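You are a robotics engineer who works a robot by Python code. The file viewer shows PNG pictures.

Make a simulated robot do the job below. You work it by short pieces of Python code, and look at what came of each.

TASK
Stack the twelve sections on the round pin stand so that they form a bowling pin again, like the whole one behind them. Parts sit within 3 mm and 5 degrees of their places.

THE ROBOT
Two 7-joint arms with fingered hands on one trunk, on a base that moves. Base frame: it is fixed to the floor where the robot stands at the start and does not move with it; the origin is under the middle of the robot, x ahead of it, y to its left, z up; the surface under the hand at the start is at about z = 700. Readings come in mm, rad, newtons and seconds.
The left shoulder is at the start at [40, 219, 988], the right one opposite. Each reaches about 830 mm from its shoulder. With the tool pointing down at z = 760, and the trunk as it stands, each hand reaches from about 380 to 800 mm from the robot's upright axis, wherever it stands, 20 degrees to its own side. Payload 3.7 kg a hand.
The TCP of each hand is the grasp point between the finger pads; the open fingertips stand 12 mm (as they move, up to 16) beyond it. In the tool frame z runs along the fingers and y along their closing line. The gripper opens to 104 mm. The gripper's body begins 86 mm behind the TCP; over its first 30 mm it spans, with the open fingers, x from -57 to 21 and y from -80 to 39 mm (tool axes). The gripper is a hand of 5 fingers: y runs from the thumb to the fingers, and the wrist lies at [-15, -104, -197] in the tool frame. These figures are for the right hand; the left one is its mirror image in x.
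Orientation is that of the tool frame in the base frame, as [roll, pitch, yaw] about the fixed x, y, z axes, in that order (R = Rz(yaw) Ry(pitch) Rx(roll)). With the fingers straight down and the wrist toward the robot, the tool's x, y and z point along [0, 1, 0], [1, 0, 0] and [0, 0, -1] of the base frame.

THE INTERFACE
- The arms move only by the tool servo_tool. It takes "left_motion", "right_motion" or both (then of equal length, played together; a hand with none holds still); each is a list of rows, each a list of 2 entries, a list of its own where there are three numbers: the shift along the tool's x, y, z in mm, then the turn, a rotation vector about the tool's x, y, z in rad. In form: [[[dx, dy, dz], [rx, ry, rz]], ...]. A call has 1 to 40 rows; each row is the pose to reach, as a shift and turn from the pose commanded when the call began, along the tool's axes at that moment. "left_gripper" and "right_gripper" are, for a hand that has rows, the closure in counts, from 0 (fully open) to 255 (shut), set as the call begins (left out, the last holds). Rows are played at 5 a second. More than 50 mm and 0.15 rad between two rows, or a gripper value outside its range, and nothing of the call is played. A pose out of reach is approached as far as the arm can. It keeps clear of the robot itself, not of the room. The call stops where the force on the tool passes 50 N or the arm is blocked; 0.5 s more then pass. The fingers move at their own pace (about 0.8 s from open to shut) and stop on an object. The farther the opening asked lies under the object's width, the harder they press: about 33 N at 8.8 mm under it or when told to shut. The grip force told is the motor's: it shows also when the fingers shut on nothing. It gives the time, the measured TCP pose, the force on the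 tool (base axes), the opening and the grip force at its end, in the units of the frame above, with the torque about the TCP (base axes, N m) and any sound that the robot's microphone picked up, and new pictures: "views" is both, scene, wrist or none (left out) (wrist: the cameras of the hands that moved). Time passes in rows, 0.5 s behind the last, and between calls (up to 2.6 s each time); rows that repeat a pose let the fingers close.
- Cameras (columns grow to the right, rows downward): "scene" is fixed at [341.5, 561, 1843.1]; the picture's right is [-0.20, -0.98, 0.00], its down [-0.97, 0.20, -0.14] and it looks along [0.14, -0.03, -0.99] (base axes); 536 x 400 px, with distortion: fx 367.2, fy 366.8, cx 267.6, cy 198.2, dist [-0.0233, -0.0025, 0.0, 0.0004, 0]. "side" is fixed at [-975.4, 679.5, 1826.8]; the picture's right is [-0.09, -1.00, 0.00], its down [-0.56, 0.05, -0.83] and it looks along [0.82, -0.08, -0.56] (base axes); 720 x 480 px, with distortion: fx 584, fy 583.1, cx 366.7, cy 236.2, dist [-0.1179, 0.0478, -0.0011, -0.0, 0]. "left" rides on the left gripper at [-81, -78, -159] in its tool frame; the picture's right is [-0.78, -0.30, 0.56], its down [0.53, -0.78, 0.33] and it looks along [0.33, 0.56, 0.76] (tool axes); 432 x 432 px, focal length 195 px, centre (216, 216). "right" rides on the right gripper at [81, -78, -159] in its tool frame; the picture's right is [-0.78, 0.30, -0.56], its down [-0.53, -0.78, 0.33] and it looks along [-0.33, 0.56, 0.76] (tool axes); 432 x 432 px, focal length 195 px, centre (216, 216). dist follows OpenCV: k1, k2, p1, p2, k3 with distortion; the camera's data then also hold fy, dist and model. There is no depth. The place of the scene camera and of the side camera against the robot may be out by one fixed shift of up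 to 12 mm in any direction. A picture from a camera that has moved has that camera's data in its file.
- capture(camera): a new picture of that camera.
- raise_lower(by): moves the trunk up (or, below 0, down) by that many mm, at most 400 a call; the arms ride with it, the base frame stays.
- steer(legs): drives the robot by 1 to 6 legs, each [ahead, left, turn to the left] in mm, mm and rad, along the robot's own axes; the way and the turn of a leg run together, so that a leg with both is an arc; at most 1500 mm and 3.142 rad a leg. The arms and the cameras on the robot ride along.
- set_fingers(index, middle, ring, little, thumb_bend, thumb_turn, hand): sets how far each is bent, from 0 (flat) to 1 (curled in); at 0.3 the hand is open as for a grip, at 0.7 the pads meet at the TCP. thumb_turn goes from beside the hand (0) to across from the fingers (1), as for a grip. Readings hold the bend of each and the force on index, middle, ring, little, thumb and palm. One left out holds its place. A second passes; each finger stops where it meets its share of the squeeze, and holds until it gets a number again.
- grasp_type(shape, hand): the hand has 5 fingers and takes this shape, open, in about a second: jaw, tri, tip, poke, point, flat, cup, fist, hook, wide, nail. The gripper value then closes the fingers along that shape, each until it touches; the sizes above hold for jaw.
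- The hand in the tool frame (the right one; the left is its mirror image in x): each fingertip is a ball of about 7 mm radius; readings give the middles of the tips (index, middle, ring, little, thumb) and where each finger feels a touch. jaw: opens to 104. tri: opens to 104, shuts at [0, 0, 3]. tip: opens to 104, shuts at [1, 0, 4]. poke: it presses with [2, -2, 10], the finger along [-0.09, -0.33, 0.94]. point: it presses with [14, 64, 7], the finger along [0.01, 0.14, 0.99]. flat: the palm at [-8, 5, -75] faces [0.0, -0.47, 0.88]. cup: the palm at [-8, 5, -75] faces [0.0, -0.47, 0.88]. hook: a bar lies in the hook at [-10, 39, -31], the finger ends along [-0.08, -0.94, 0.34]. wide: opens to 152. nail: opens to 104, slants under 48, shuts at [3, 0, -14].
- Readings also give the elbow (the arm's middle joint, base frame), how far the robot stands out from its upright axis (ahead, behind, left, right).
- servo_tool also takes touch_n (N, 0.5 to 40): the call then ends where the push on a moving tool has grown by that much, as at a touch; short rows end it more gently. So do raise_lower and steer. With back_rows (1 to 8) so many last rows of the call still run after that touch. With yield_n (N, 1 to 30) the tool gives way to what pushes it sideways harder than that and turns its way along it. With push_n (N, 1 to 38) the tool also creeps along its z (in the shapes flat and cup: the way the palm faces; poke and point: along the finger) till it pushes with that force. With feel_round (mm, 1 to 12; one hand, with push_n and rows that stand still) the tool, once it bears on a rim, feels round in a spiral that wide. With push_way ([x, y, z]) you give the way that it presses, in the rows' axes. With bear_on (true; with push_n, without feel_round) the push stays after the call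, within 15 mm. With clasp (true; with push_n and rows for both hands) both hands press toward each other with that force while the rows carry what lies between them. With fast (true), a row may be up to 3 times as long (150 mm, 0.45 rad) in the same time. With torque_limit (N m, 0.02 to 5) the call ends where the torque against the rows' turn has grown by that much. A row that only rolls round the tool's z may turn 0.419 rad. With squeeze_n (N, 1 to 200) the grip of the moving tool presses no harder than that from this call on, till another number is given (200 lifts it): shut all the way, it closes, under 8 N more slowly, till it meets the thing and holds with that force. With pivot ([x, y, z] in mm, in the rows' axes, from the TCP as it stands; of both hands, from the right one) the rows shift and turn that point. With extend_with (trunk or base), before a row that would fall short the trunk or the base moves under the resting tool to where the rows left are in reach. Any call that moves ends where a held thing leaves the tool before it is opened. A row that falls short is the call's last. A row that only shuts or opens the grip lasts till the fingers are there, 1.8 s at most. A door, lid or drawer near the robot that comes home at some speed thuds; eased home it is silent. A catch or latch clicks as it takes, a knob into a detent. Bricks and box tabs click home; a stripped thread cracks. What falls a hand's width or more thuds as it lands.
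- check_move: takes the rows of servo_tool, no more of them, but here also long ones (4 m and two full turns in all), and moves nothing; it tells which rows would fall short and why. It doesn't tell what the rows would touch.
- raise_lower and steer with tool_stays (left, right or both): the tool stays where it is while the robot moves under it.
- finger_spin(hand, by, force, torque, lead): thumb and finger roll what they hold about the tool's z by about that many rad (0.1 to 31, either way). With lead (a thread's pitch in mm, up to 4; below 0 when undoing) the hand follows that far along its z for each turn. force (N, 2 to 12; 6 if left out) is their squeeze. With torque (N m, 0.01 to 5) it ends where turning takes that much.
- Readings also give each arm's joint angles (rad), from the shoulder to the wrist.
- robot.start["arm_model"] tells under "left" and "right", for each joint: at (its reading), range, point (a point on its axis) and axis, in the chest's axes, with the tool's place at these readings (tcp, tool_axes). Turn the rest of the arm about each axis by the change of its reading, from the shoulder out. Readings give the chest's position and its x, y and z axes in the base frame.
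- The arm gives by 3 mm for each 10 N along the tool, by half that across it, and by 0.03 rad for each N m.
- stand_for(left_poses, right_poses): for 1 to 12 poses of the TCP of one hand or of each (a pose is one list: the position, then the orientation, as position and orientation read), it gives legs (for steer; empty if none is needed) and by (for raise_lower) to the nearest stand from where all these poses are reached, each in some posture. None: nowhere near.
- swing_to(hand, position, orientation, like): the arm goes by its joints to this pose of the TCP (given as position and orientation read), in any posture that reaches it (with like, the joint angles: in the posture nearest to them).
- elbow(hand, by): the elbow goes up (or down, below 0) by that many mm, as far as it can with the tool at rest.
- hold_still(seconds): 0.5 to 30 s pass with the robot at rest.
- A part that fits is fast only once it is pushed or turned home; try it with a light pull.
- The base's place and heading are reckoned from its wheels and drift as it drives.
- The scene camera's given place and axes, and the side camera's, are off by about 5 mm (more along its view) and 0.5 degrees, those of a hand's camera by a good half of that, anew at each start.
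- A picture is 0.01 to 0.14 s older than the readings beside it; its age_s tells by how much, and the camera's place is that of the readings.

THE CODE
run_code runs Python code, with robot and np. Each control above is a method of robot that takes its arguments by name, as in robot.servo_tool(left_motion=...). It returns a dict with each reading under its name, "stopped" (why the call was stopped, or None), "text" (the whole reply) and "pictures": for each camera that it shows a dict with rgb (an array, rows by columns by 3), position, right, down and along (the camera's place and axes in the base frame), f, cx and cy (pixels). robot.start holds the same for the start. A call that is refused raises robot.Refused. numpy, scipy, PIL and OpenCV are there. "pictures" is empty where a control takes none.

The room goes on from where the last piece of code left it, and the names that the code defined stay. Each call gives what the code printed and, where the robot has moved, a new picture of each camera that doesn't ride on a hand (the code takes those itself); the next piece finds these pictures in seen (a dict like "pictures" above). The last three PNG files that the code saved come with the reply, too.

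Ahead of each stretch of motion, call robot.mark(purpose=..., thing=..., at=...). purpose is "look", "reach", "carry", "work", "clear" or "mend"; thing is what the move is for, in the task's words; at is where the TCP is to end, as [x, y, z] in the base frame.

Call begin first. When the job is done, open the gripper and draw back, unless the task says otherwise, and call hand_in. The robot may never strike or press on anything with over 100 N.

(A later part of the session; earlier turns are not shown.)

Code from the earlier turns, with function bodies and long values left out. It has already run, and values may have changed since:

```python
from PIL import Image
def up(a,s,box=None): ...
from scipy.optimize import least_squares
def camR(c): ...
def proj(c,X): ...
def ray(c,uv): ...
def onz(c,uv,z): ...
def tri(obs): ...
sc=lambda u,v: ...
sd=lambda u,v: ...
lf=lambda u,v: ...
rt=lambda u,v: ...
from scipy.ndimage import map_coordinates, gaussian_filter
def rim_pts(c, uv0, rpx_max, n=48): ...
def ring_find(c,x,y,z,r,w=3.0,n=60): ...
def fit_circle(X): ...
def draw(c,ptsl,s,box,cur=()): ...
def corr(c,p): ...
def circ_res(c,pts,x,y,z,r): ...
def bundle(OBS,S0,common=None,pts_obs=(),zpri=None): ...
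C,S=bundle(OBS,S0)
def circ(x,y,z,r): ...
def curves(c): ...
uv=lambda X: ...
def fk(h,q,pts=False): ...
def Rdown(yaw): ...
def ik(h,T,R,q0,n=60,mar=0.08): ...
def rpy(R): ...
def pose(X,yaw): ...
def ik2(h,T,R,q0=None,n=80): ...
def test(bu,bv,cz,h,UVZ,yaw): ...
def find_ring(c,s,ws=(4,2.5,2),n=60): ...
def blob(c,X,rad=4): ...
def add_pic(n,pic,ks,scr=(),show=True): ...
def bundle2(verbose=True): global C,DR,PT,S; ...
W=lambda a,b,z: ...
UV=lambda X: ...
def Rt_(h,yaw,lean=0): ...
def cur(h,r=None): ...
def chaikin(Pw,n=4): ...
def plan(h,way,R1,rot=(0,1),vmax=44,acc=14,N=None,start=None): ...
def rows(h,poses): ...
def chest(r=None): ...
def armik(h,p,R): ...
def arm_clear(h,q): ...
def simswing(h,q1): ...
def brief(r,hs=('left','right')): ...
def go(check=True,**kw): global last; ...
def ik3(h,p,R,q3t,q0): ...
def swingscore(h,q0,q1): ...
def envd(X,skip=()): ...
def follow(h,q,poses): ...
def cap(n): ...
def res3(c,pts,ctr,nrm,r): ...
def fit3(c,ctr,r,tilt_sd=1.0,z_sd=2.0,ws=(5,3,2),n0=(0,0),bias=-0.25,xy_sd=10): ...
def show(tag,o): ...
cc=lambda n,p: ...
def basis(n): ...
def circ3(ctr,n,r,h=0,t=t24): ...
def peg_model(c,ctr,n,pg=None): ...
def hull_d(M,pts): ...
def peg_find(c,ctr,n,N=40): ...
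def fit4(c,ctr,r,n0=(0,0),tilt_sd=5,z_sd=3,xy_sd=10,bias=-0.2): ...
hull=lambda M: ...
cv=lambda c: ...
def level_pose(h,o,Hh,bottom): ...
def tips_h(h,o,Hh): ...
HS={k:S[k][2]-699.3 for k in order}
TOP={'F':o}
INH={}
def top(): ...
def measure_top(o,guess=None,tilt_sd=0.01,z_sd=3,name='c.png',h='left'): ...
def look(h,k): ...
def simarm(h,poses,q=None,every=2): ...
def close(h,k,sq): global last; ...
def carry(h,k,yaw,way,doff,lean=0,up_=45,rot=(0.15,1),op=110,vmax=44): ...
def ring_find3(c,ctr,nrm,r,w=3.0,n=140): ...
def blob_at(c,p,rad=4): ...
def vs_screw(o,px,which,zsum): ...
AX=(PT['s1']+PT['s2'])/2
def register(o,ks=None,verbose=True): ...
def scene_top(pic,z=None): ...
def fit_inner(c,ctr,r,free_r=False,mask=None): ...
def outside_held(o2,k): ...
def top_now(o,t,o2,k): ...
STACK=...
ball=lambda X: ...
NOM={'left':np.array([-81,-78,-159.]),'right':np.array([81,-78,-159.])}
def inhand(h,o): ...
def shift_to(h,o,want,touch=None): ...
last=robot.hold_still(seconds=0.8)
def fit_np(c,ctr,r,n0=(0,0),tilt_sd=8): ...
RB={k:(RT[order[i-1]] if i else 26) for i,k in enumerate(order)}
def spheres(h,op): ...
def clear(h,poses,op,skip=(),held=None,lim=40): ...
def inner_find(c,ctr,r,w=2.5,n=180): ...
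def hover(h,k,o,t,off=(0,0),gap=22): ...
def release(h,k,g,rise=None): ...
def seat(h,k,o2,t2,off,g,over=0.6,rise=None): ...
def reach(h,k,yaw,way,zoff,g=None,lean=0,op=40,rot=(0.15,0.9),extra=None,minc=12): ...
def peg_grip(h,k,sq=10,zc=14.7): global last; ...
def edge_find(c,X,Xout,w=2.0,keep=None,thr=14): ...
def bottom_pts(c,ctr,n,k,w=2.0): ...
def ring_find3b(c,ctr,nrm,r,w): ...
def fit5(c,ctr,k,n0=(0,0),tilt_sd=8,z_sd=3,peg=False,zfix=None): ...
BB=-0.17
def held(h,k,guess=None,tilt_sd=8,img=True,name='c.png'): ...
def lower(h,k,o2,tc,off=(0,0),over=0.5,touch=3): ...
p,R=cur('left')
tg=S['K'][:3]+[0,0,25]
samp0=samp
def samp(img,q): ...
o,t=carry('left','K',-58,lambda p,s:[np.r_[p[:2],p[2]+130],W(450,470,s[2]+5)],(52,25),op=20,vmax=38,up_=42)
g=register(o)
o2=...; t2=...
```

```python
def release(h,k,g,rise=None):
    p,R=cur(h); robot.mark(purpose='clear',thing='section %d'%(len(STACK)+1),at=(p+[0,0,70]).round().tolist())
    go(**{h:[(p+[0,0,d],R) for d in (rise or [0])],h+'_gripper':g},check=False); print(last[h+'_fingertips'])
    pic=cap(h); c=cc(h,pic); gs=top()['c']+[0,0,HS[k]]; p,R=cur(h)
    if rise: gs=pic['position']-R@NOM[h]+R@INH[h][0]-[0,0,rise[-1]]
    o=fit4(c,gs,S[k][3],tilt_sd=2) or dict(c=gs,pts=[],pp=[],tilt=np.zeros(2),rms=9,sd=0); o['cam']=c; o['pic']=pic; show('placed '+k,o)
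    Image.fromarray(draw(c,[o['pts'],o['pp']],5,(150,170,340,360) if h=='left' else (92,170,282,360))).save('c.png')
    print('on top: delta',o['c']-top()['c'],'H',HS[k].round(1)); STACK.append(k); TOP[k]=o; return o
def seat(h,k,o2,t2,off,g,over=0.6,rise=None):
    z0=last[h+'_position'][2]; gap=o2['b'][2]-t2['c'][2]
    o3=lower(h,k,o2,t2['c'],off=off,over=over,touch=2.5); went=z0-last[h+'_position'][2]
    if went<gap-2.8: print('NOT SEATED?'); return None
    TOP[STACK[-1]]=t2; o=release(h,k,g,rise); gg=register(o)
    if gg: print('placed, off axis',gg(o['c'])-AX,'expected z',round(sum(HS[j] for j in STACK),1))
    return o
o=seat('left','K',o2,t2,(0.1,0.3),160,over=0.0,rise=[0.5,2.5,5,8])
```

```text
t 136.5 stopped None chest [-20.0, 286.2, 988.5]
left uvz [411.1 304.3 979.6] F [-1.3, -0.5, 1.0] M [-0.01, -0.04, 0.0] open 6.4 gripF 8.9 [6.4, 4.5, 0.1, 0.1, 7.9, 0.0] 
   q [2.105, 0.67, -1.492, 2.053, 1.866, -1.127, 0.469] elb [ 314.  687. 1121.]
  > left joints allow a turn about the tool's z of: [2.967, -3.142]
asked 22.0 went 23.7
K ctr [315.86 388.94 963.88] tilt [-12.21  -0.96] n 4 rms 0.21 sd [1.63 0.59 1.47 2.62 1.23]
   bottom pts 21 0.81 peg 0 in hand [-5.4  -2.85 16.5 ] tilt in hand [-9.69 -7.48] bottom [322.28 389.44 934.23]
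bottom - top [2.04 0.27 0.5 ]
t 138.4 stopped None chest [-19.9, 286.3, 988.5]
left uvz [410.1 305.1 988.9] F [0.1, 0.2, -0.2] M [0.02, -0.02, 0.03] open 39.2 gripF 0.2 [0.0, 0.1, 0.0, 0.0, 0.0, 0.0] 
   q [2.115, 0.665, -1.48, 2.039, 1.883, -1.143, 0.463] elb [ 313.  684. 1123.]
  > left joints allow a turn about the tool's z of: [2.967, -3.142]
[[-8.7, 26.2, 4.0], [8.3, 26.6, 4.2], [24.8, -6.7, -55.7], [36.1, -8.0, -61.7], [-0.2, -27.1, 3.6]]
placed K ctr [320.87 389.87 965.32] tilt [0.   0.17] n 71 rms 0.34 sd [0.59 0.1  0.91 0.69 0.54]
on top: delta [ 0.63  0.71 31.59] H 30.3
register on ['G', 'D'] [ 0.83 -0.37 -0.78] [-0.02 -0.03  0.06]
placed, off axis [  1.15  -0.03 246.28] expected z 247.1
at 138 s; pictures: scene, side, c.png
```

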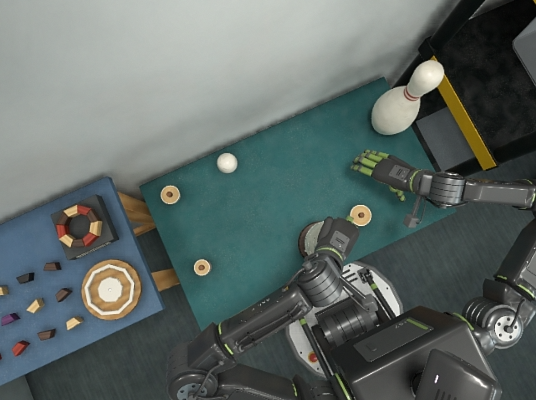

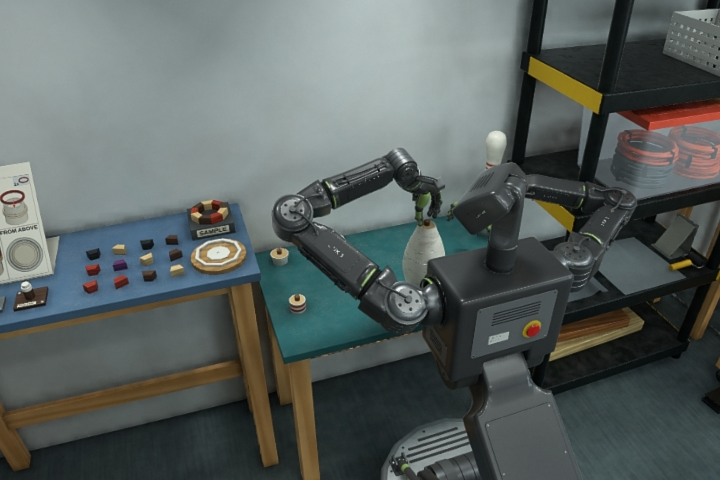

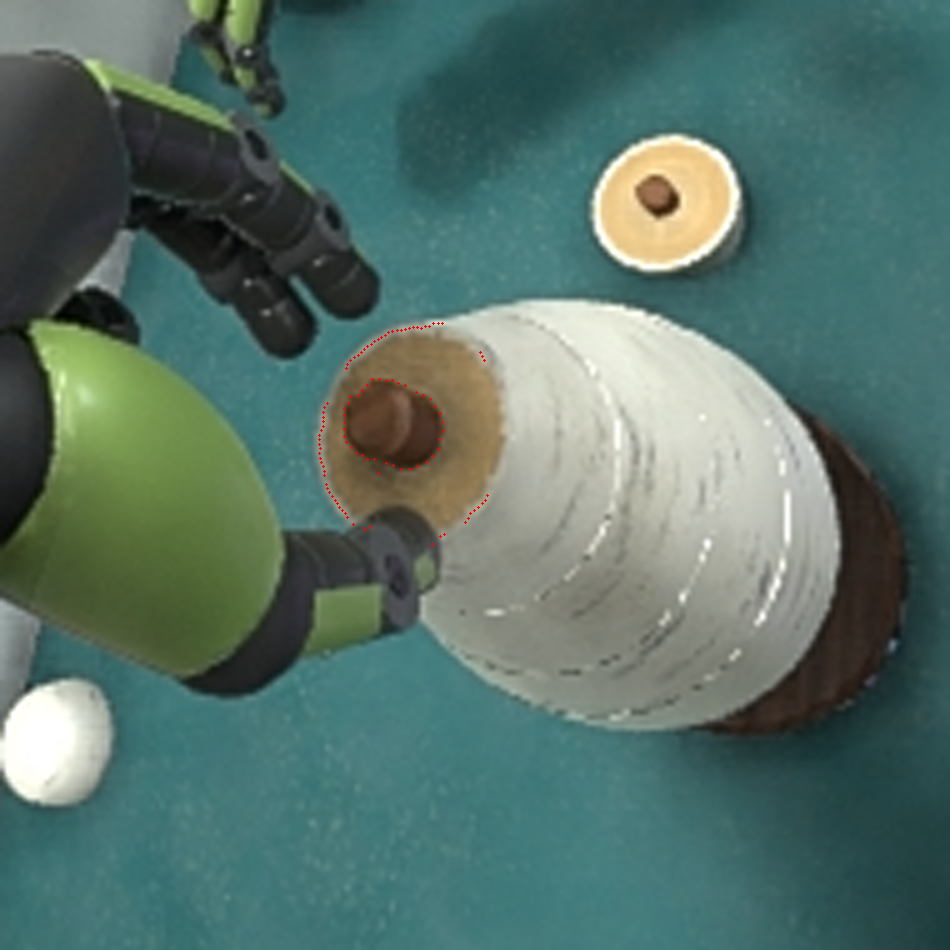

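```python
def inner_find(c,ctr,r,w=2.5,n=180,nrm=np.array([0,0,1.])):
    t_=np.linspace(0,2*np.pi,n,endpoint=False); p=proj(c,circ3(ctr,nrm,r,0,t_))
    tg=np.roll(p,-1,0)-np.roll(p,1,0); nr=np.c_[tg[:,1],-tg[:,0]]; nr/=np.linalg.norm(nr,axis=1)[:,None]; nr*=np.sign(((p-p.mean(0))*nr).sum(1))[:,None]
    t=np.arange(-w-2.5,w+2.51,0.1); q=p[:,None]+nr[:,None]*t[None,:,None]; s=samp0(c['rgb'],q); out=[]
    for i in range(n):
        if q[i].min()<1 or q[i].max()>430: continue
        ch=gaussian_filter((s[i,:,0]-s[i,:,2])/(s[i,:,0]+s[i,:,2]+5),2); g=-np.gradient(ch); j=25+np.argmax(g[25:-25])
        if j<=25 or j>=len(t)-26: continue
        a,b=ch[j-18],ch[j+14]
        if a<0.17 or b>0.13 or b<-0.05 or s[i,j-18,0]<40 or s[i,j+14,2]<60 or s[i,j-18,1]>0.97*s[i,j-18,0] or s[i,j+14,2]<s[i,j-18,2]*1.15: continue
        seg=ch[j-18:j+15]-(a+b)/2; ix=np.nonzero(seg[:-1]*seg[1:]<=0)[0]
        if len(ix): out.append(p[i]+nr[i]*(t[j-18+ix[0]]+0.1*seg[ix[0]]/(seg[ix[0]]-seg[ix[0]+1]+1e-9)))
    return np.array(out).reshape(-1,2)
def fit5(c,ctr,k,n0=(0,0),tilt_sd=8,z_sd=3,peg=False,xy_sd=10):
    r=S[k][3]; x0=np.r_[ctr,n0]; x=x0.copy(); N_=lambda y:np.r_[np.tan(np.radians(y[3:])),1]/np.linalg.norm(np.r_[np.tan(np.radians(y[3:])),1])
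    for w in (4,2.5,2):
        pts=ring_find3(c,x[:3],N_(x),r,w); bp=bottom_pts(c,x[:3],N_(x),k,w); pp=peg_find(c,x[:3],N_(x)) if peg and w<4 else np.zeros((0,2))
        ip=inner_find(c,x[:3],r-1.6,w,100,N_(x))
        def f(y):
            n=N_(y)
            return np.r_[(res3(c,pts,y[:3],n,r)+0.2)/0.2 if len(pts) else [],(res3(c,bp,y[:3]-HS[k]*n,n,RB[k])-BB)/0.25 if len(bp) else [],res3(c,ip,y[:3],n,r-1.6)/0.45 if len(ip) else [],hull_d(peg_model(c,y[:3],n),pp)/0.3 if len(pp) else [],2*(y[:2]-x0[:2])/xy_sd,2*(y[2]-x0[2])/z_sd,2*(y[3:]-x0[3:])/tilt_sd]
        s=least_squares(f,x,loss='soft_l1'); s=least_squares(f,s.x,loss='cauchy',f_scale=2); x=s.x
    sd_=2*np.sqrt(np.diag(np.linalg.pinv(s.jac.T@s.jac))); e=s.fun
    return dict(c=x[:3],tilt=x[3:],n=N_(x),pts=np.vstack([pts,ip]),bp=bp,pp=pp,rms=0.2*1.5*np.median(abs(e[:len(pts)])) if len(pts) else 0,brms=0.25*1.5*np.median(abs(e[len(pts):len(pts)+len(bp)])) if len(bp) else 0,sd=sd_,prms=0,b=x[:3]-HS[k]*N_(x))
f=fit5(o2['cam'],o2['c'],'K',o2['tilt']); show('K hover again',f); print(f['b'])
reach('left','J',8,lambda p,t:[p+[0,0,32],W(470,480,p[2]+22),W(493,645,900),t+[0,0,50]],24)
o=peg_grip('left','J',sq=9,zc=14.9)
```

```text
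K hover again ctr [319.18 389.65 986.43] tilt [0.75 0.92] n 51 rms 1.34 sd [0.32 0.18 0.63 0.5  0.37]
[318.79 389.17 956.09]
19 {'stack': (24, 0, 0), 'blue': (33, 14, 10)} {'blue': 71} [ 1.74  1.46 -1.89  2.1   0.99 -1.01  0.96]
t 143.4 stopped None chest [-19.9, 287.7, 990.5]
left uvz [497.1 660.  756.3] F [0.1, -0.2, -0.8] M [-0.01, 0.01, -0.02] open 39.2 gripF 0.0 [0.0, 0.0, 0.0, 0.1, 0.0, 0.0] 
   q [1.681, 1.449, -1.813, 2.1, 0.991, -1.028, 0.962] elb [147. 816. 992.]
  > left joints allow a turn about the tool's z of: [3.491, -2.269]
J ctr [318.78 755.45 730.26] tilt [-0.24 -0.64] n 189 rms 0.14 sd [0.1  0.17 0.33 0.28 0.24]
   bottom pts 55 0.23 peg 33 in hand [ 0.06 -2.98 26.04] tilt in hand [-0.33 -0.49] bottom [318.91 755.8  698.48]
t 144.5 stopped None chest [-19.9, 287.7, 990.5]
left uvz [494.  658.7 745.1] F [-1.0, 0.3, 0.4] M [0.01, 0.02, 0.04] open 30.4 gripF 0.0 [0.0, 0.0, 0.0, 0.0, 0.0, 0.0] 
   q [1.655, 1.452, -1.826, 2.101, 0.956, -1.004, 0.986] elb [146. 816. 990.]
  > left joints allow a turn about the tool's z of: [3.491, -2.094]
J ctr [318.53 755.69 729.26] tilt [-0.45 -0.78] n 155 rms 0.18 sd [0.13 0.19 0.35 0.35 0.27]
   bottom pts 55 0.16 peg 0 in hand [-0.74  0.07 14.96] tilt in hand [-0.38 -0.8 ] bottom [318.78 756.12 697.48]
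t 147.3 stopped None chest [-19.9, 287.7, 990.5]
left uvz [494.  658.5 745.4] F [1.2, 0.5, 0.1] M [-0.01, -0.02, 0.0] open 6.9 gripF 8.1 [5.5, 2.7, 0.0, 0.0, 7.2, 0.0] 
   q [1.655, 1.452, -1.826, 2.103, 0.956, -1.004, 0.986] elb [146. 816. 990.]
  > left joints allow a turn about the tool's z of: [3.491, -2.094]
[[-9.1, 9.6, 5.1], [9.0, 7.0, 3.3], [24.7, -4.6, -65.5], [36.9, -5.7, -70.6], [0.0, -14.3, 3.0]]
J ctr [317.62 755.68 729.36] tilt [-0.13 -0.76] n 99 rms 0.2 sd [0.2  0.37 0.87 0.33 0.28]
   bottom pts 57 0.18 peg 0 in hand [-0.44 -0.69 15.16] tilt in hand [-0.49 -0.5 ] bottom [317.69 756.11 697.58]
at 147 s; pictures: scene, side, b.png, c.png
```

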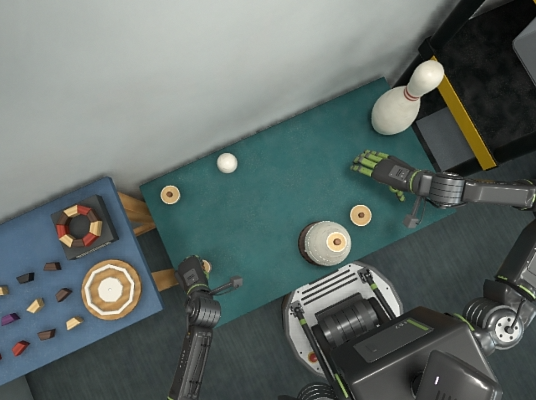

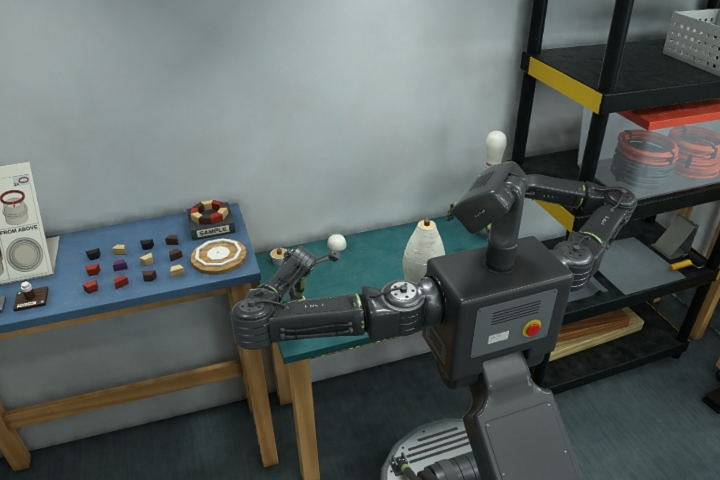

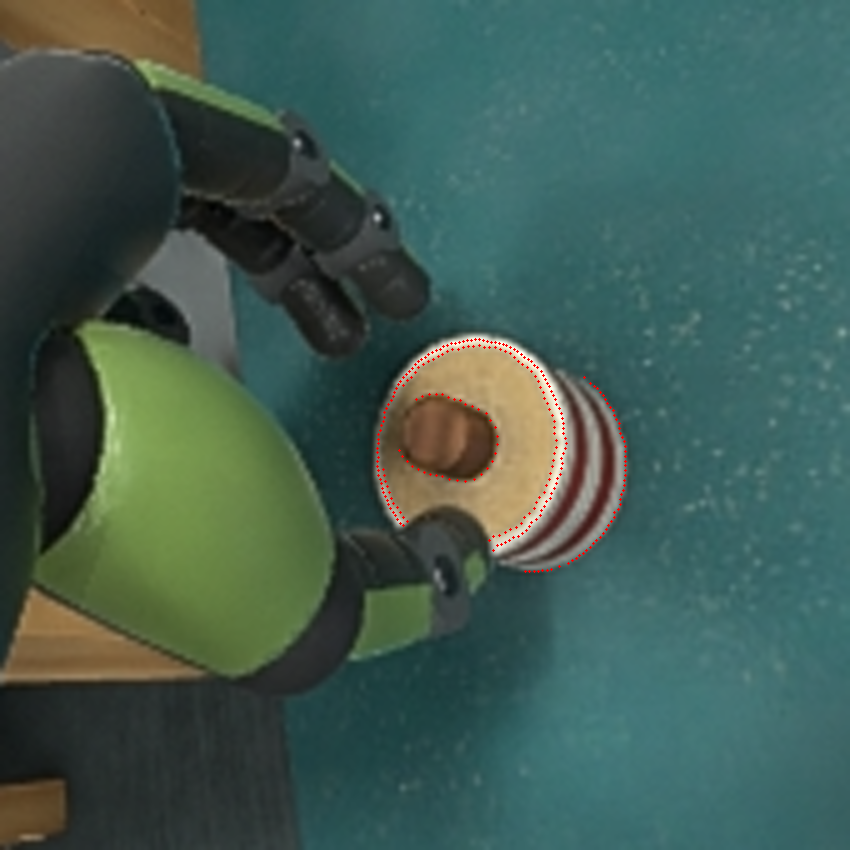

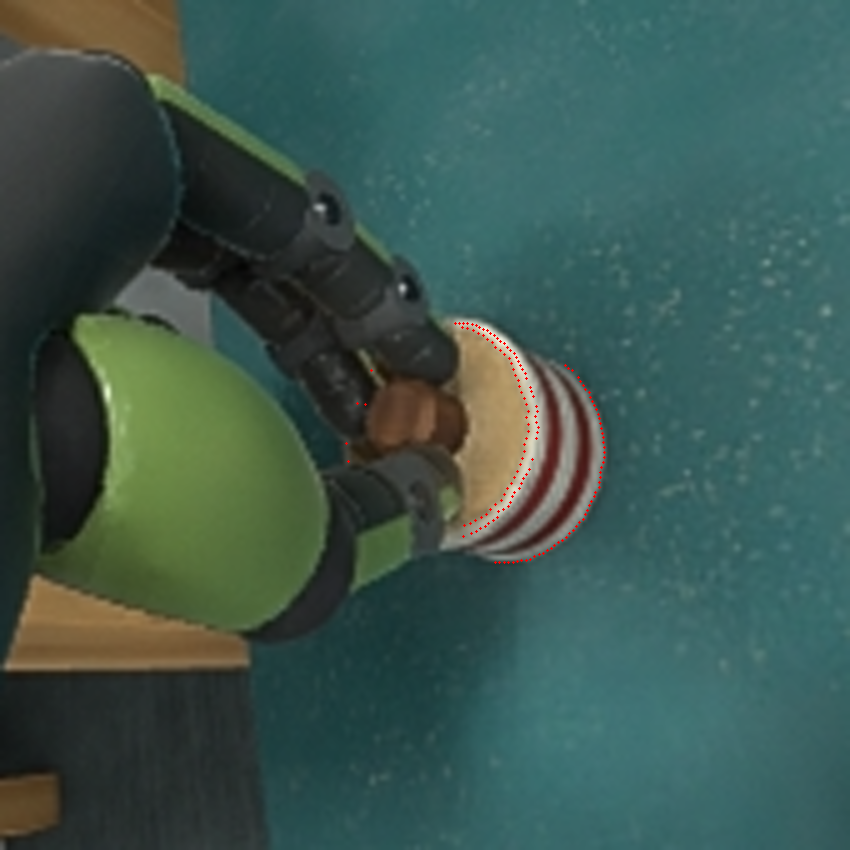

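```python
HS['J']=31.1; HS['L']=29.4; HS['K']=30.2
scene_top(seen['scene'],z=965.3)
o,t=carry('left','J',-58,lambda p,s:[np.r_[p[:2],p[2]+130],W(480,480,s[2]+5)],(45,22),op=20,vmax=38,up_=40,rot=(0.25,1))
g=register(o)
if g: print('top off axis',g(t['c'])-AX)
if np.abs(o['tilt']).max()<7 and t['rms']<0.35: o2,t2=hover('left','J',o,t,off=(-0.3,0))
```

```text
scene: top K off axis [-0.56 -0.87] 131 0.13
20 {'blue': (34, 0, 10), 'stack': (28, 17, 'held')} {'blue': 71}
t 151.8 stopped None chest [-19.3, 286.8, 987.0]
left uvz [ 453.5  323.2 1051.7] F [0.2, 0.9, -0.9] M [0.04, -0.01, 0.01] open 7.3 gripF 9.1 [6.6, 3.5, 0.1, 0.0, 8.3, 0.0] 
   q [2.128, 0.62, -1.393, 1.758, 1.979, -1.319, 0.257] elb [ 318.  674. 1133.]
  > left joints allow a turn about the tool's z of: [1.745, -2.793]
[[-9.3, 8.9, 3.1], [9.7, 7.7, 4.2], [24.7, -4.6, -65.5], [36.9, -5.7, -70.6], [1.0, -14.0, 2.6]]
J ctr [ 358.49  420.39 1035.76] tilt [ 1.85 -2.79] n 66 rms 0.15 sd [0.5  0.1  1.05 0.4  0.34]
   bottom pts 58 0.13 peg 0 in hand [ 0.1  -0.81 14.72] tilt in hand [-0.64  3.12] bottom [ 357.49  421.9  1004.71]
top K ctr [321.22 389.04 963.33] tilt [ 0. -0.] n 101 rms 0.16 sd [0.21 0.1  0.64 0.01 0.01]
   peg 40 0.16 vs stored [ 0.35 -0.83 -1.99]
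register on ['G', 'D'] [ 1.02 -0.37 -1.16] [-0.02 -0.05  0.04]
top off axis [  1.    -0.95 244.49]
t 154.0 stopped None chest [-19.5, 286.9, 987.5]
left uvz [ 407.9  305.8 1030.2] F [0.7, 0.2, -0.8] M [-0.02, -0.02, 0.0] open 6.4 gripF 8.9 [6.9, 2.9, 0.0, 0.1, 8.0, 0.1] 
   q [2.14, 0.667, -1.388, 1.983, 1.93, -1.203, 0.445] elb [ 311.  687. 1132.]
  > left joints allow a turn about the tool's z of: [2.269, -3.142]
J ctr [ 320.22  390.39 1014.41] tilt [-1.99  0.69] n 79 rms 0.26 sd [0.65 0.16 1.27 0.38 0.46]
   bottom pts 47 0.12 peg 0 in hand [-0.18 -0.45 15.87] tilt in hand [-1.18  1.28] bottom [321.3  390.02 983.33]
top by landmarks [322.   388.63 963.89]  held bottom - top [-0.7   1.39 19.44]
top by tan edge [322.05 389.17 963.89] 52 0.35 ri -1.93  held bottom - top [-0.75  0.85 19.44]
at 154 s; pictures: scene, side, b.png, c.png
```

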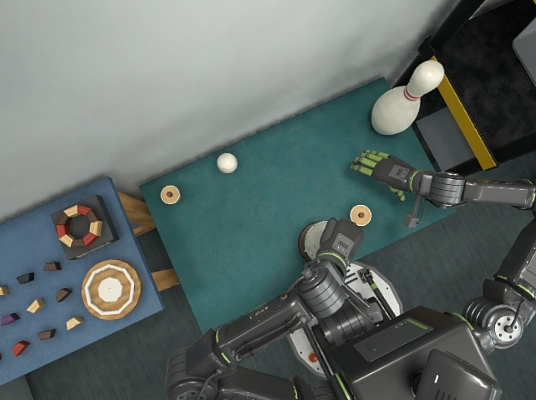

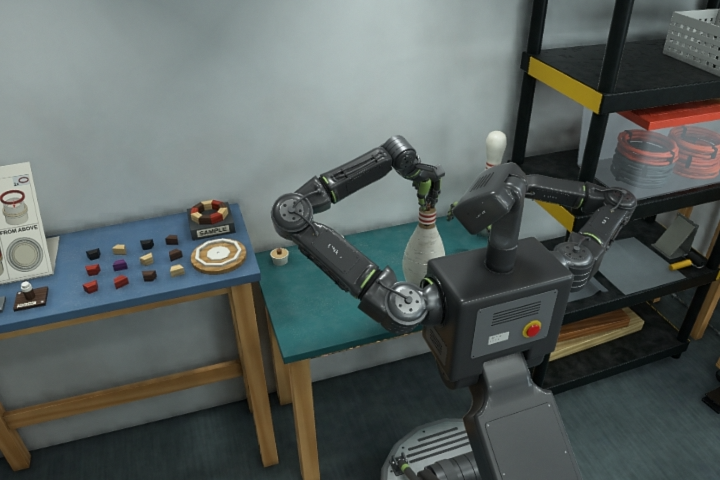

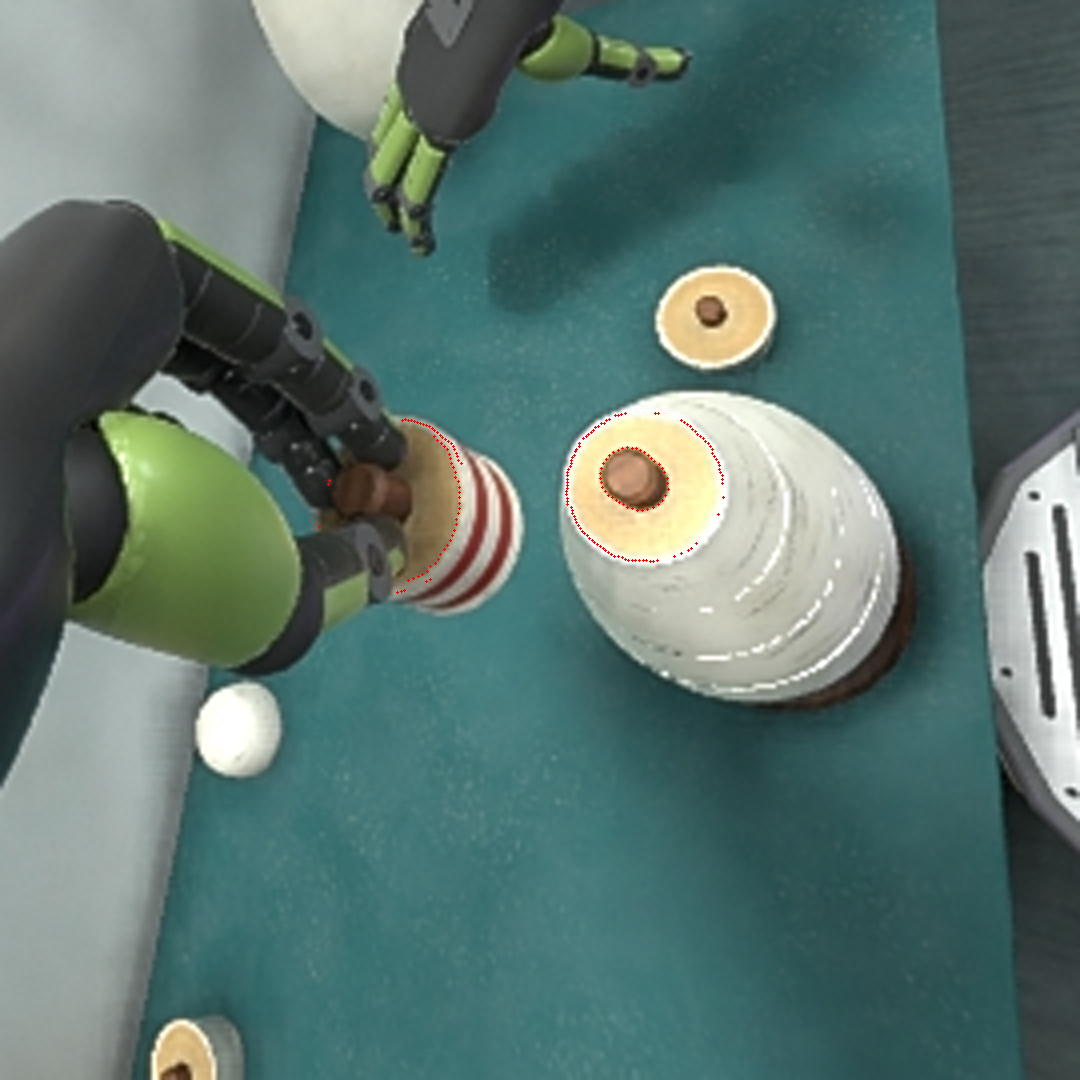

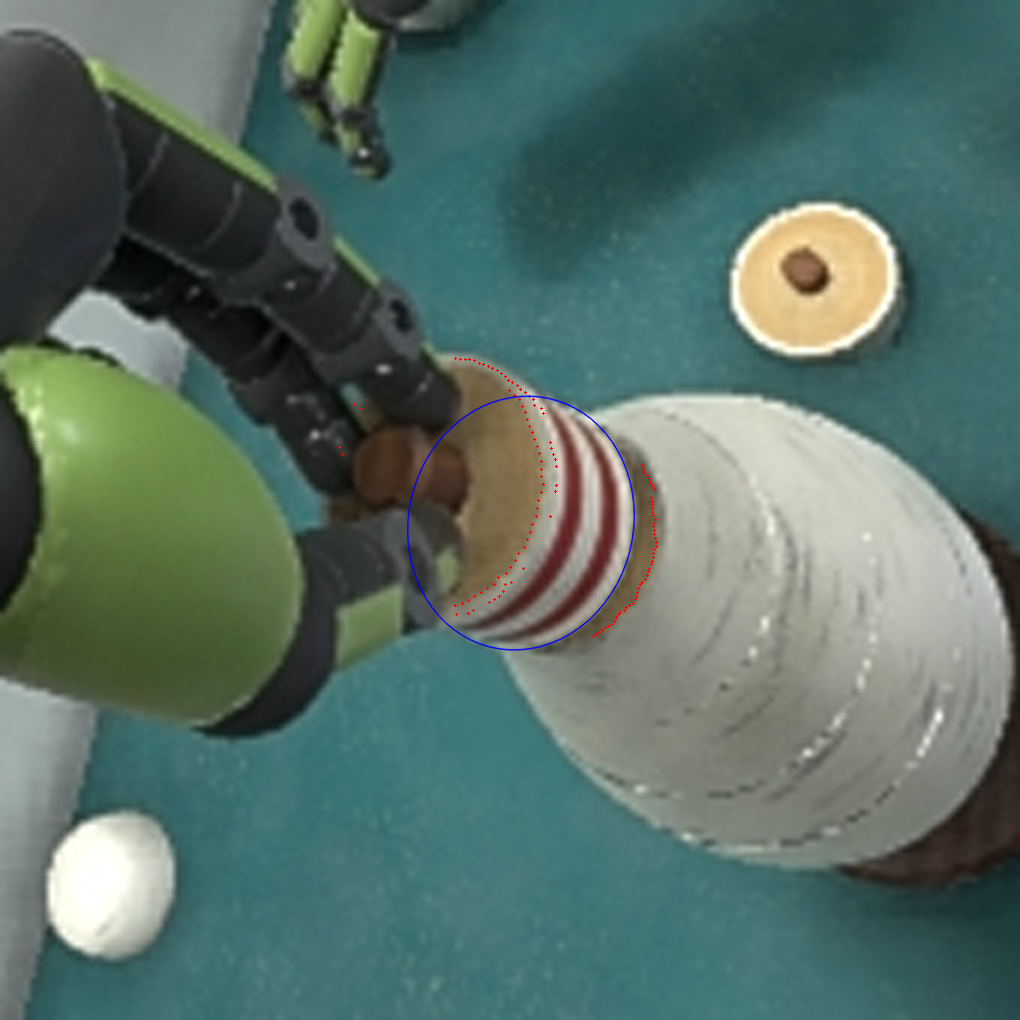

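```python
o=seat('left','J',o2,t2,(-0.2,0.4),160,over=0.0,rise=[0.5,2.5,5,8])
```

```text
t 156.3 stopped stopped in row 8 (left hand): the force on the tool changed by as much as was asked; the commanded pose now lies on the row's line, as far along as the tool got chest [-19.6, 286.8, 987.5]
left uvz [ 409.1  303.4 1014.9] F [-1.1, 0.5, 1.5] M [0.01, 0.02, 0.01] open 6.4 gripF 8.8 [6.8, 3.2, 0.0, 0.0, 8.4, 0.0] 
   q [2.108, 0.654, -1.405, 1.988, 1.918, -1.199, 0.45] elb [ 312.  685. 1124.]
  > left joints allow a turn about the tool's z of: [2.269, -3.142]
  > stopped in row 8 (left hand): the force on the tool changed by as much as was asked; the commanded pose now lies on the row's line, as far along as the tool got
asked 19.4 went 15.3
J ctr [322.97 388.12 991.92] tilt [-1.17  7.08] n 88 rms 0.2 sd [0.55 0.12 1.16 0.85 0.69]
   bottom pts 12 1.02 peg 0 in hand [ 2.09  1.71 21.69] tilt in hand [ 2.8  -4.43] bottom [323.6  384.29 961.07]
bottom - top [ 1.57 -4.61 -2.83]
NOT SEATED?
at 156 s; pictures: scene, side, c.png
```

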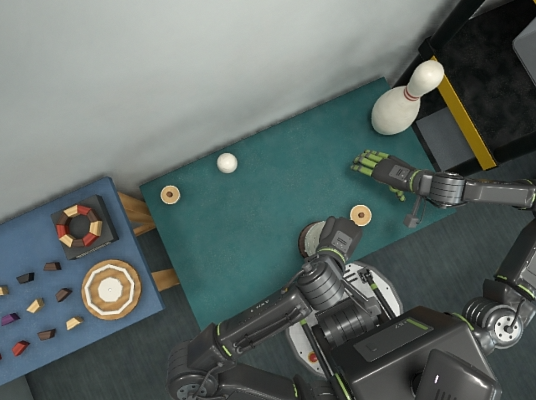

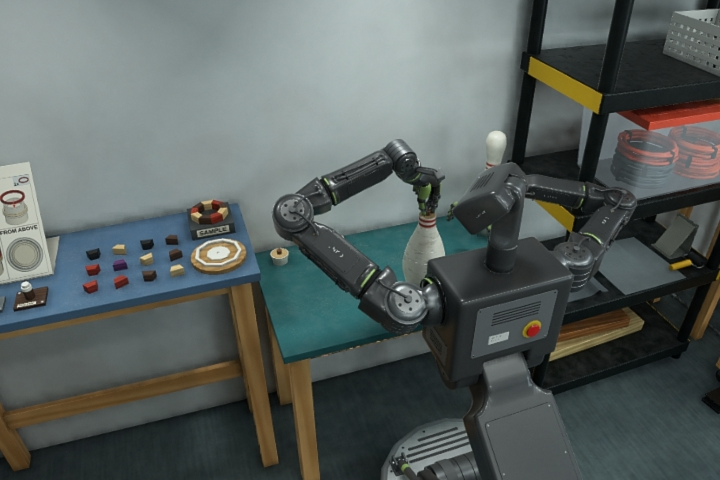

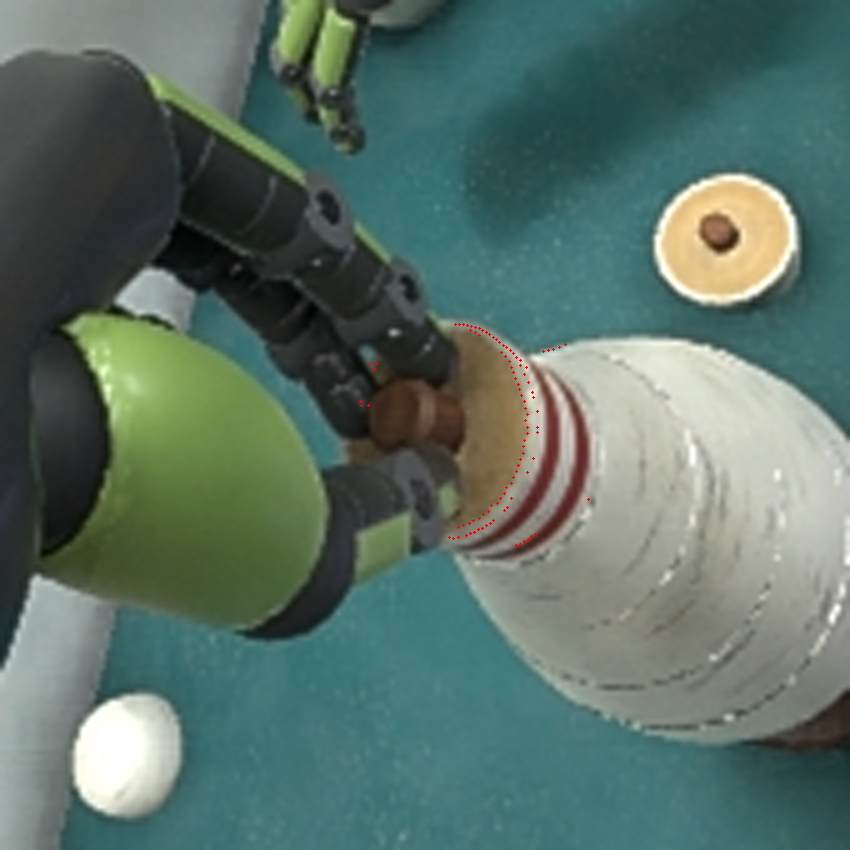

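```python
pr_=cap('right'); ps=cap('side'); plf=cap('left')
c=cc('left',plf); oo=dict(cam=c); g=register(oo); g2=register(o2)
print('camera z now',g(c['position']),'at hover',g2(o2['cam']['position']),'raw',c['position'],o2['cam']['position'])
cd=cc('side',ps); px=proj(cd,np.r_[AX[:2],975])[0].astype(int)
a=up(ps['rgb'],14,(px[0]-25,px[1]-30,px[0]+25,px[1]+30)); b=up(plf['rgb'],12,(210,225,280,295))
Image.fromarray(np.hstack([a,b])).save('b.png'); Image.fromarray(up(pr_['rgb'],2)).save('c.png')
```

```text
register on ['G', 'D'] [ 0.66 -0.11  0.11] [-0.06 -0.05  0.02]
register on ['G', 'D'] [ 1.68  0.11 -1.35] [ 0.02 -0.07  0.01]
camera z now [ 207.56  390.2  1171.7 ] at hover [ 199.85  393.57 1184.5 ] raw [ 207.96  390.56 1172.11] [ 201.98  393.85 1184.51]
at 156 s; pictures: b.png, c.png
```

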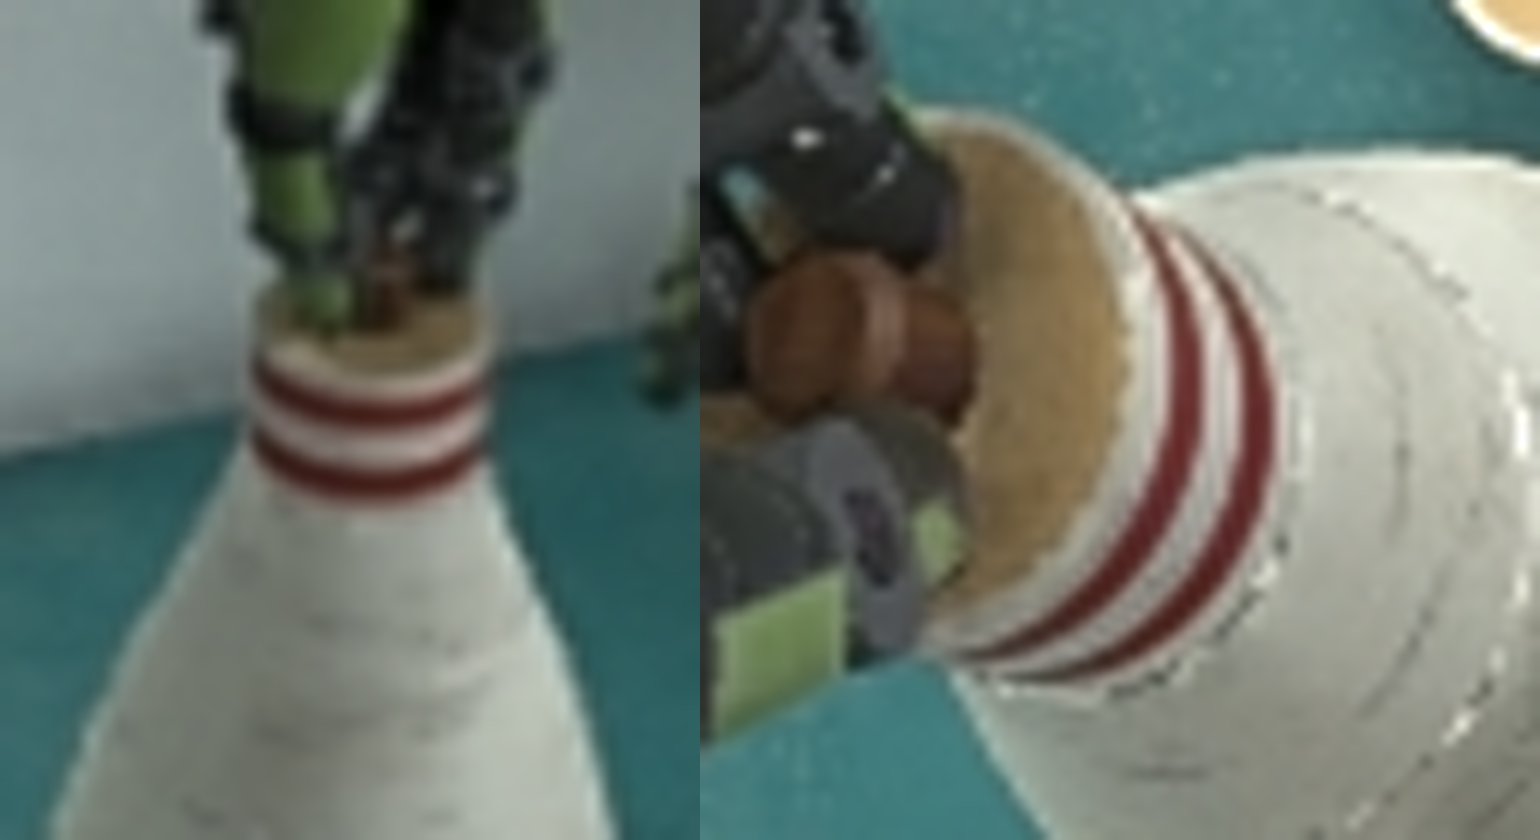

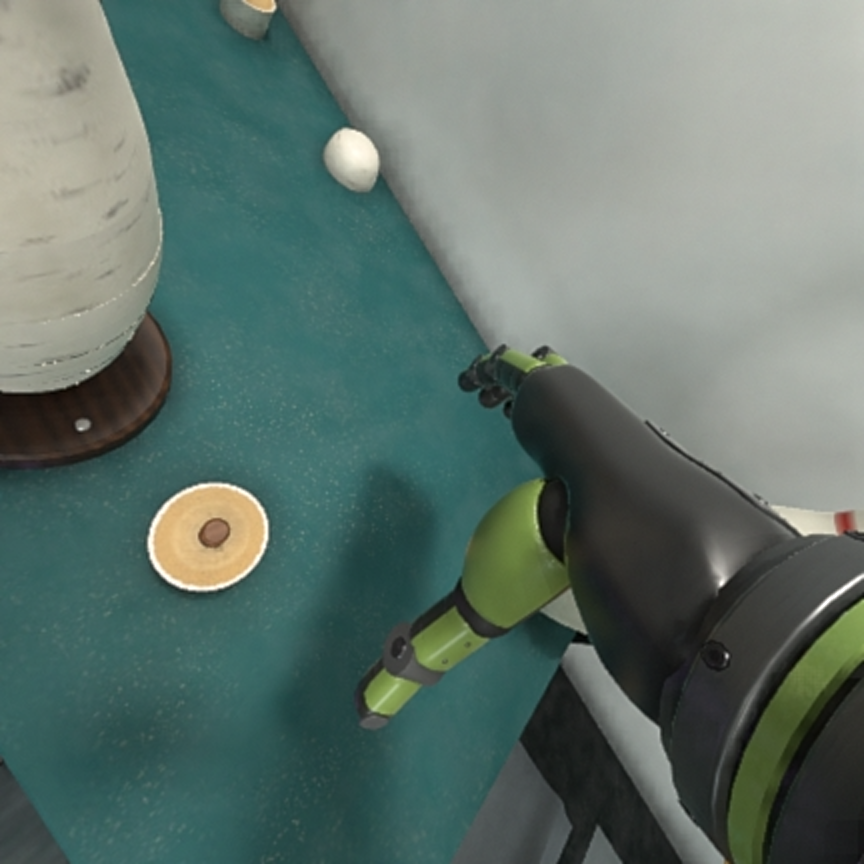

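```python
INH['left']=(np.array([-0.3,-0.6,15.1]),np.array([0,0,-1.])); TOP['K']=t2
o=release('left','J',160,[0.5,2.5,5,8]); gg=register(o)
if gg: print('placed, off axis',gg(o['c'])-AX,'expected z',round(sum(HS[j] for j in STACK),1))
G_=UV(S['G']); p,R=cur('left'); tg=S['G'][:3]+[0,0,24]
for yw in (15,30,45):
    Rr=Rt_('left',yw); pl=plan('left',[p+[0,0,32],W(540,440,p[2]+20),W(700,620,900),tg+[0,0,60],tg],Rr,rot=(0.15,0.85),acc=12)
    q,ab=simarm('left',pl+[(tg-[0,0,10],Rr)],every=0); print(yw,len(pl),clear('left',pl[2:],40,'G'),ab,q,arm_clear('left',q),robot.check_move(left_motion=rows('left',pl+[(tg-[0,0,12],Rr)]))['text'].split('\n')[0][:120])
```

```text
t 158.3 stopped None chest [-19.5, 286.7, 987.5]
left uvz [ 408.1  301.8 1022. ] F [0.2, -0.5, 0.3] M [0.01, 0.0, -0.02] open 38.9 gripF 0.1 [0.0, 0.1, 0.1, 0.0, 0.1, 0.0] 
   q [2.117, 0.648, -1.395, 1.97, 1.932, -1.213, 0.445] elb [ 315.  683. 1125.]
  > left joints allow a turn about the tool's z of: [2.269, -3.142]
[[-8.5, 26.3, 2.9], [8.7, 26.9, 4.9], [24.6, -7.1, -54.8], [36.1, -7.7, -62.9], [0.4, -26.9, 2.7]]
placed J ctr [318.7  390.21 999.32] tilt [-1.1   0.05] n 105 rms 0.18 sd [0.46 0.08 0.75 0.6  0.51]
Traceback (most recent call last):
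  File "code73", line 3, in <module>
    o=release('left','J',160,[0.5,2.5,5,8]); gg=register(o)
  File "code68", line 9, in release
    print('on top: delta',o['c']-top()['c'],'H',HS[k].round(1)); STACK.append(k); TOP[k]=o; return o
                                                ^^^^^^^^^^^
AttributeError: 'float' object has no attribute 'round'
at 158 s; pictures: scene, side, c.png
```

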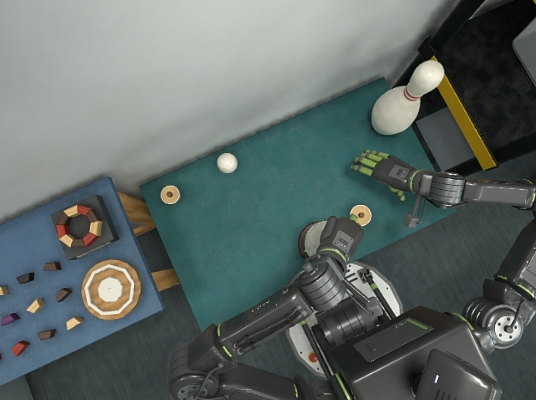

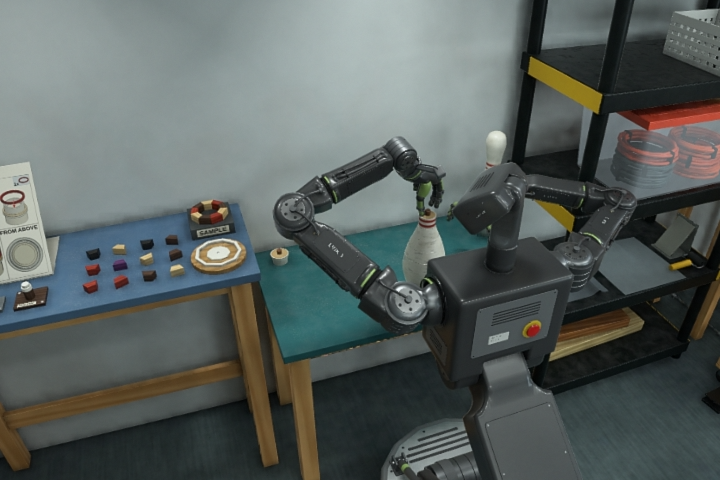

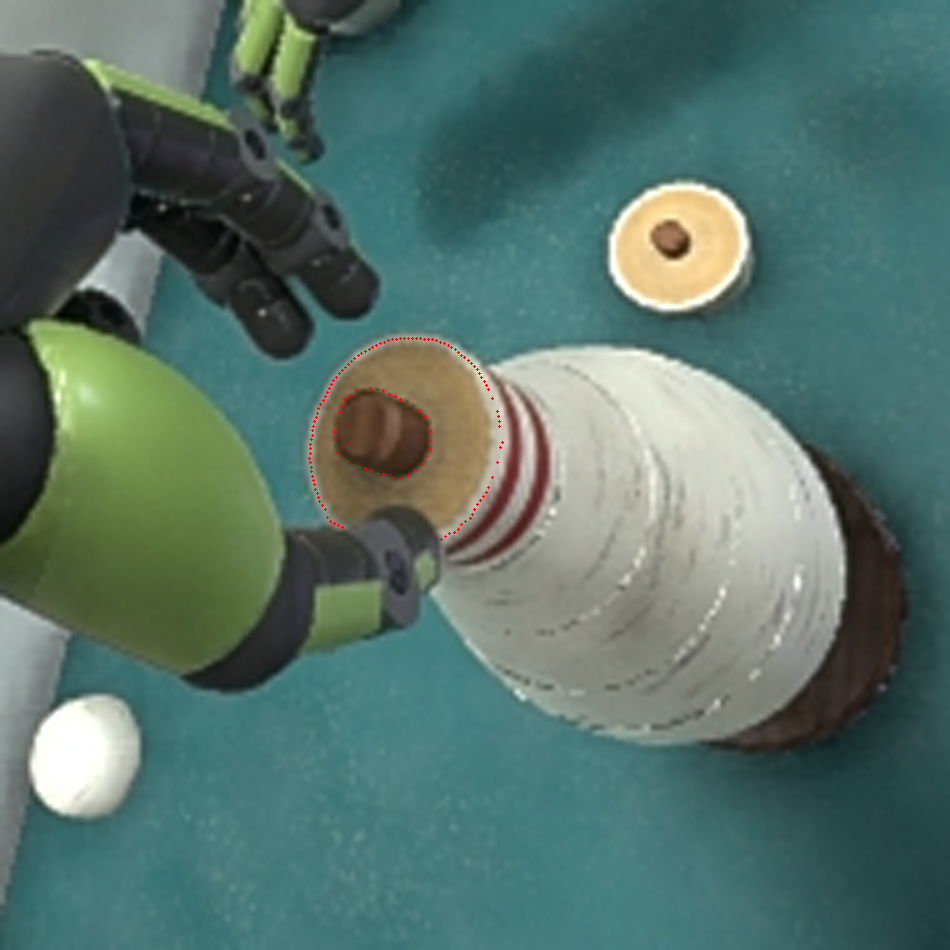

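```python
HS={k:np.float64(x) for k,x in HS.items()}
pic=cap('left'); c=cc('left',pic); o=fit4(c,np.array([318.7,390.2,998.]),S['J'][3],tilt_sd=0.01,z_sd=1); o['cam']=c; o['pic']=pic; show('J',o)
STACK.append('J'); TOP['J']=o; gg=register(o); print('off axis',gg(o['c'])-AX,sum(HS[j] for j in STACK),STACK)
G_=UV(S['G']); p,R=cur('left'); tg=S['G'][:3]+[0,0,24]
for yw in (15,30,45):
    Rr=Rt_('left',yw); pl=plan('left',[p+[0,0,32],W(540,440,p[2]+20),W(700,620,900),tg+[0,0,60],tg],Rr,rot=(0.15,0.85),acc=12)
    q,ab=simarm('left',pl+[(tg-[0,0,10],Rr)],every=0); print(yw,len(pl),clear('left',pl[2:],40,'G'),ab,q,arm_clear('left',q),robot.check_move(left_motion=rows('left',pl+[(tg-[0,0,12],Rr)]))['text'].split('\n')[0][:120])
```

```text
J ctr [ 318.1   390.27 1000.38] tilt [-0.  0.] n 104 rms 0.21 sd [0.33 0.08 0.49 0.01 0.01]
register on ['G', 'D'] [ 0.35 -0.81  0.29] [-0.07 -0.02  0.08]
off axis [ -0.43  -0.21 281.  ] 277.58507556696514 ['F', 'A', 'E', 'C', 'B', 'I', 'L', 'K', 'J']
15 22 {'stack': (30, 0, 0), 'wall': (18, 19, 5), 'blue': (31, 17, 10)} {'plate': 56, 'blue': 58} [ 1.58  0.71 -1.78  0.96  1.31 -0.86  0.67] ({'blue': 58, 'plate': 56}, array([345., 694., 988.])) every row is in reach
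30 23 {'stack': (31, 0, 0), 'wall': (19, 20, 5), 'blue': (28, 18, 10)} {'plate': 74, 'blue': 74} [ 1.61  0.65 -1.85  0.96  1.2  -0.98  1.02] ({'blue': 74, 'plate': 74}, array([355., 680., 994.])) every row is in reach
45 25 {'stack': (30, 0, 0), 'wall': (23, 22, 5), 'blue': (29, 22, 10)} {} [ 1.62  0.56 -1.89  0.88  1.16 -1.11  1.28] ({}, array([369., 657., 996.])) every row is in reach
at 158 s; pictures: scene, side
```

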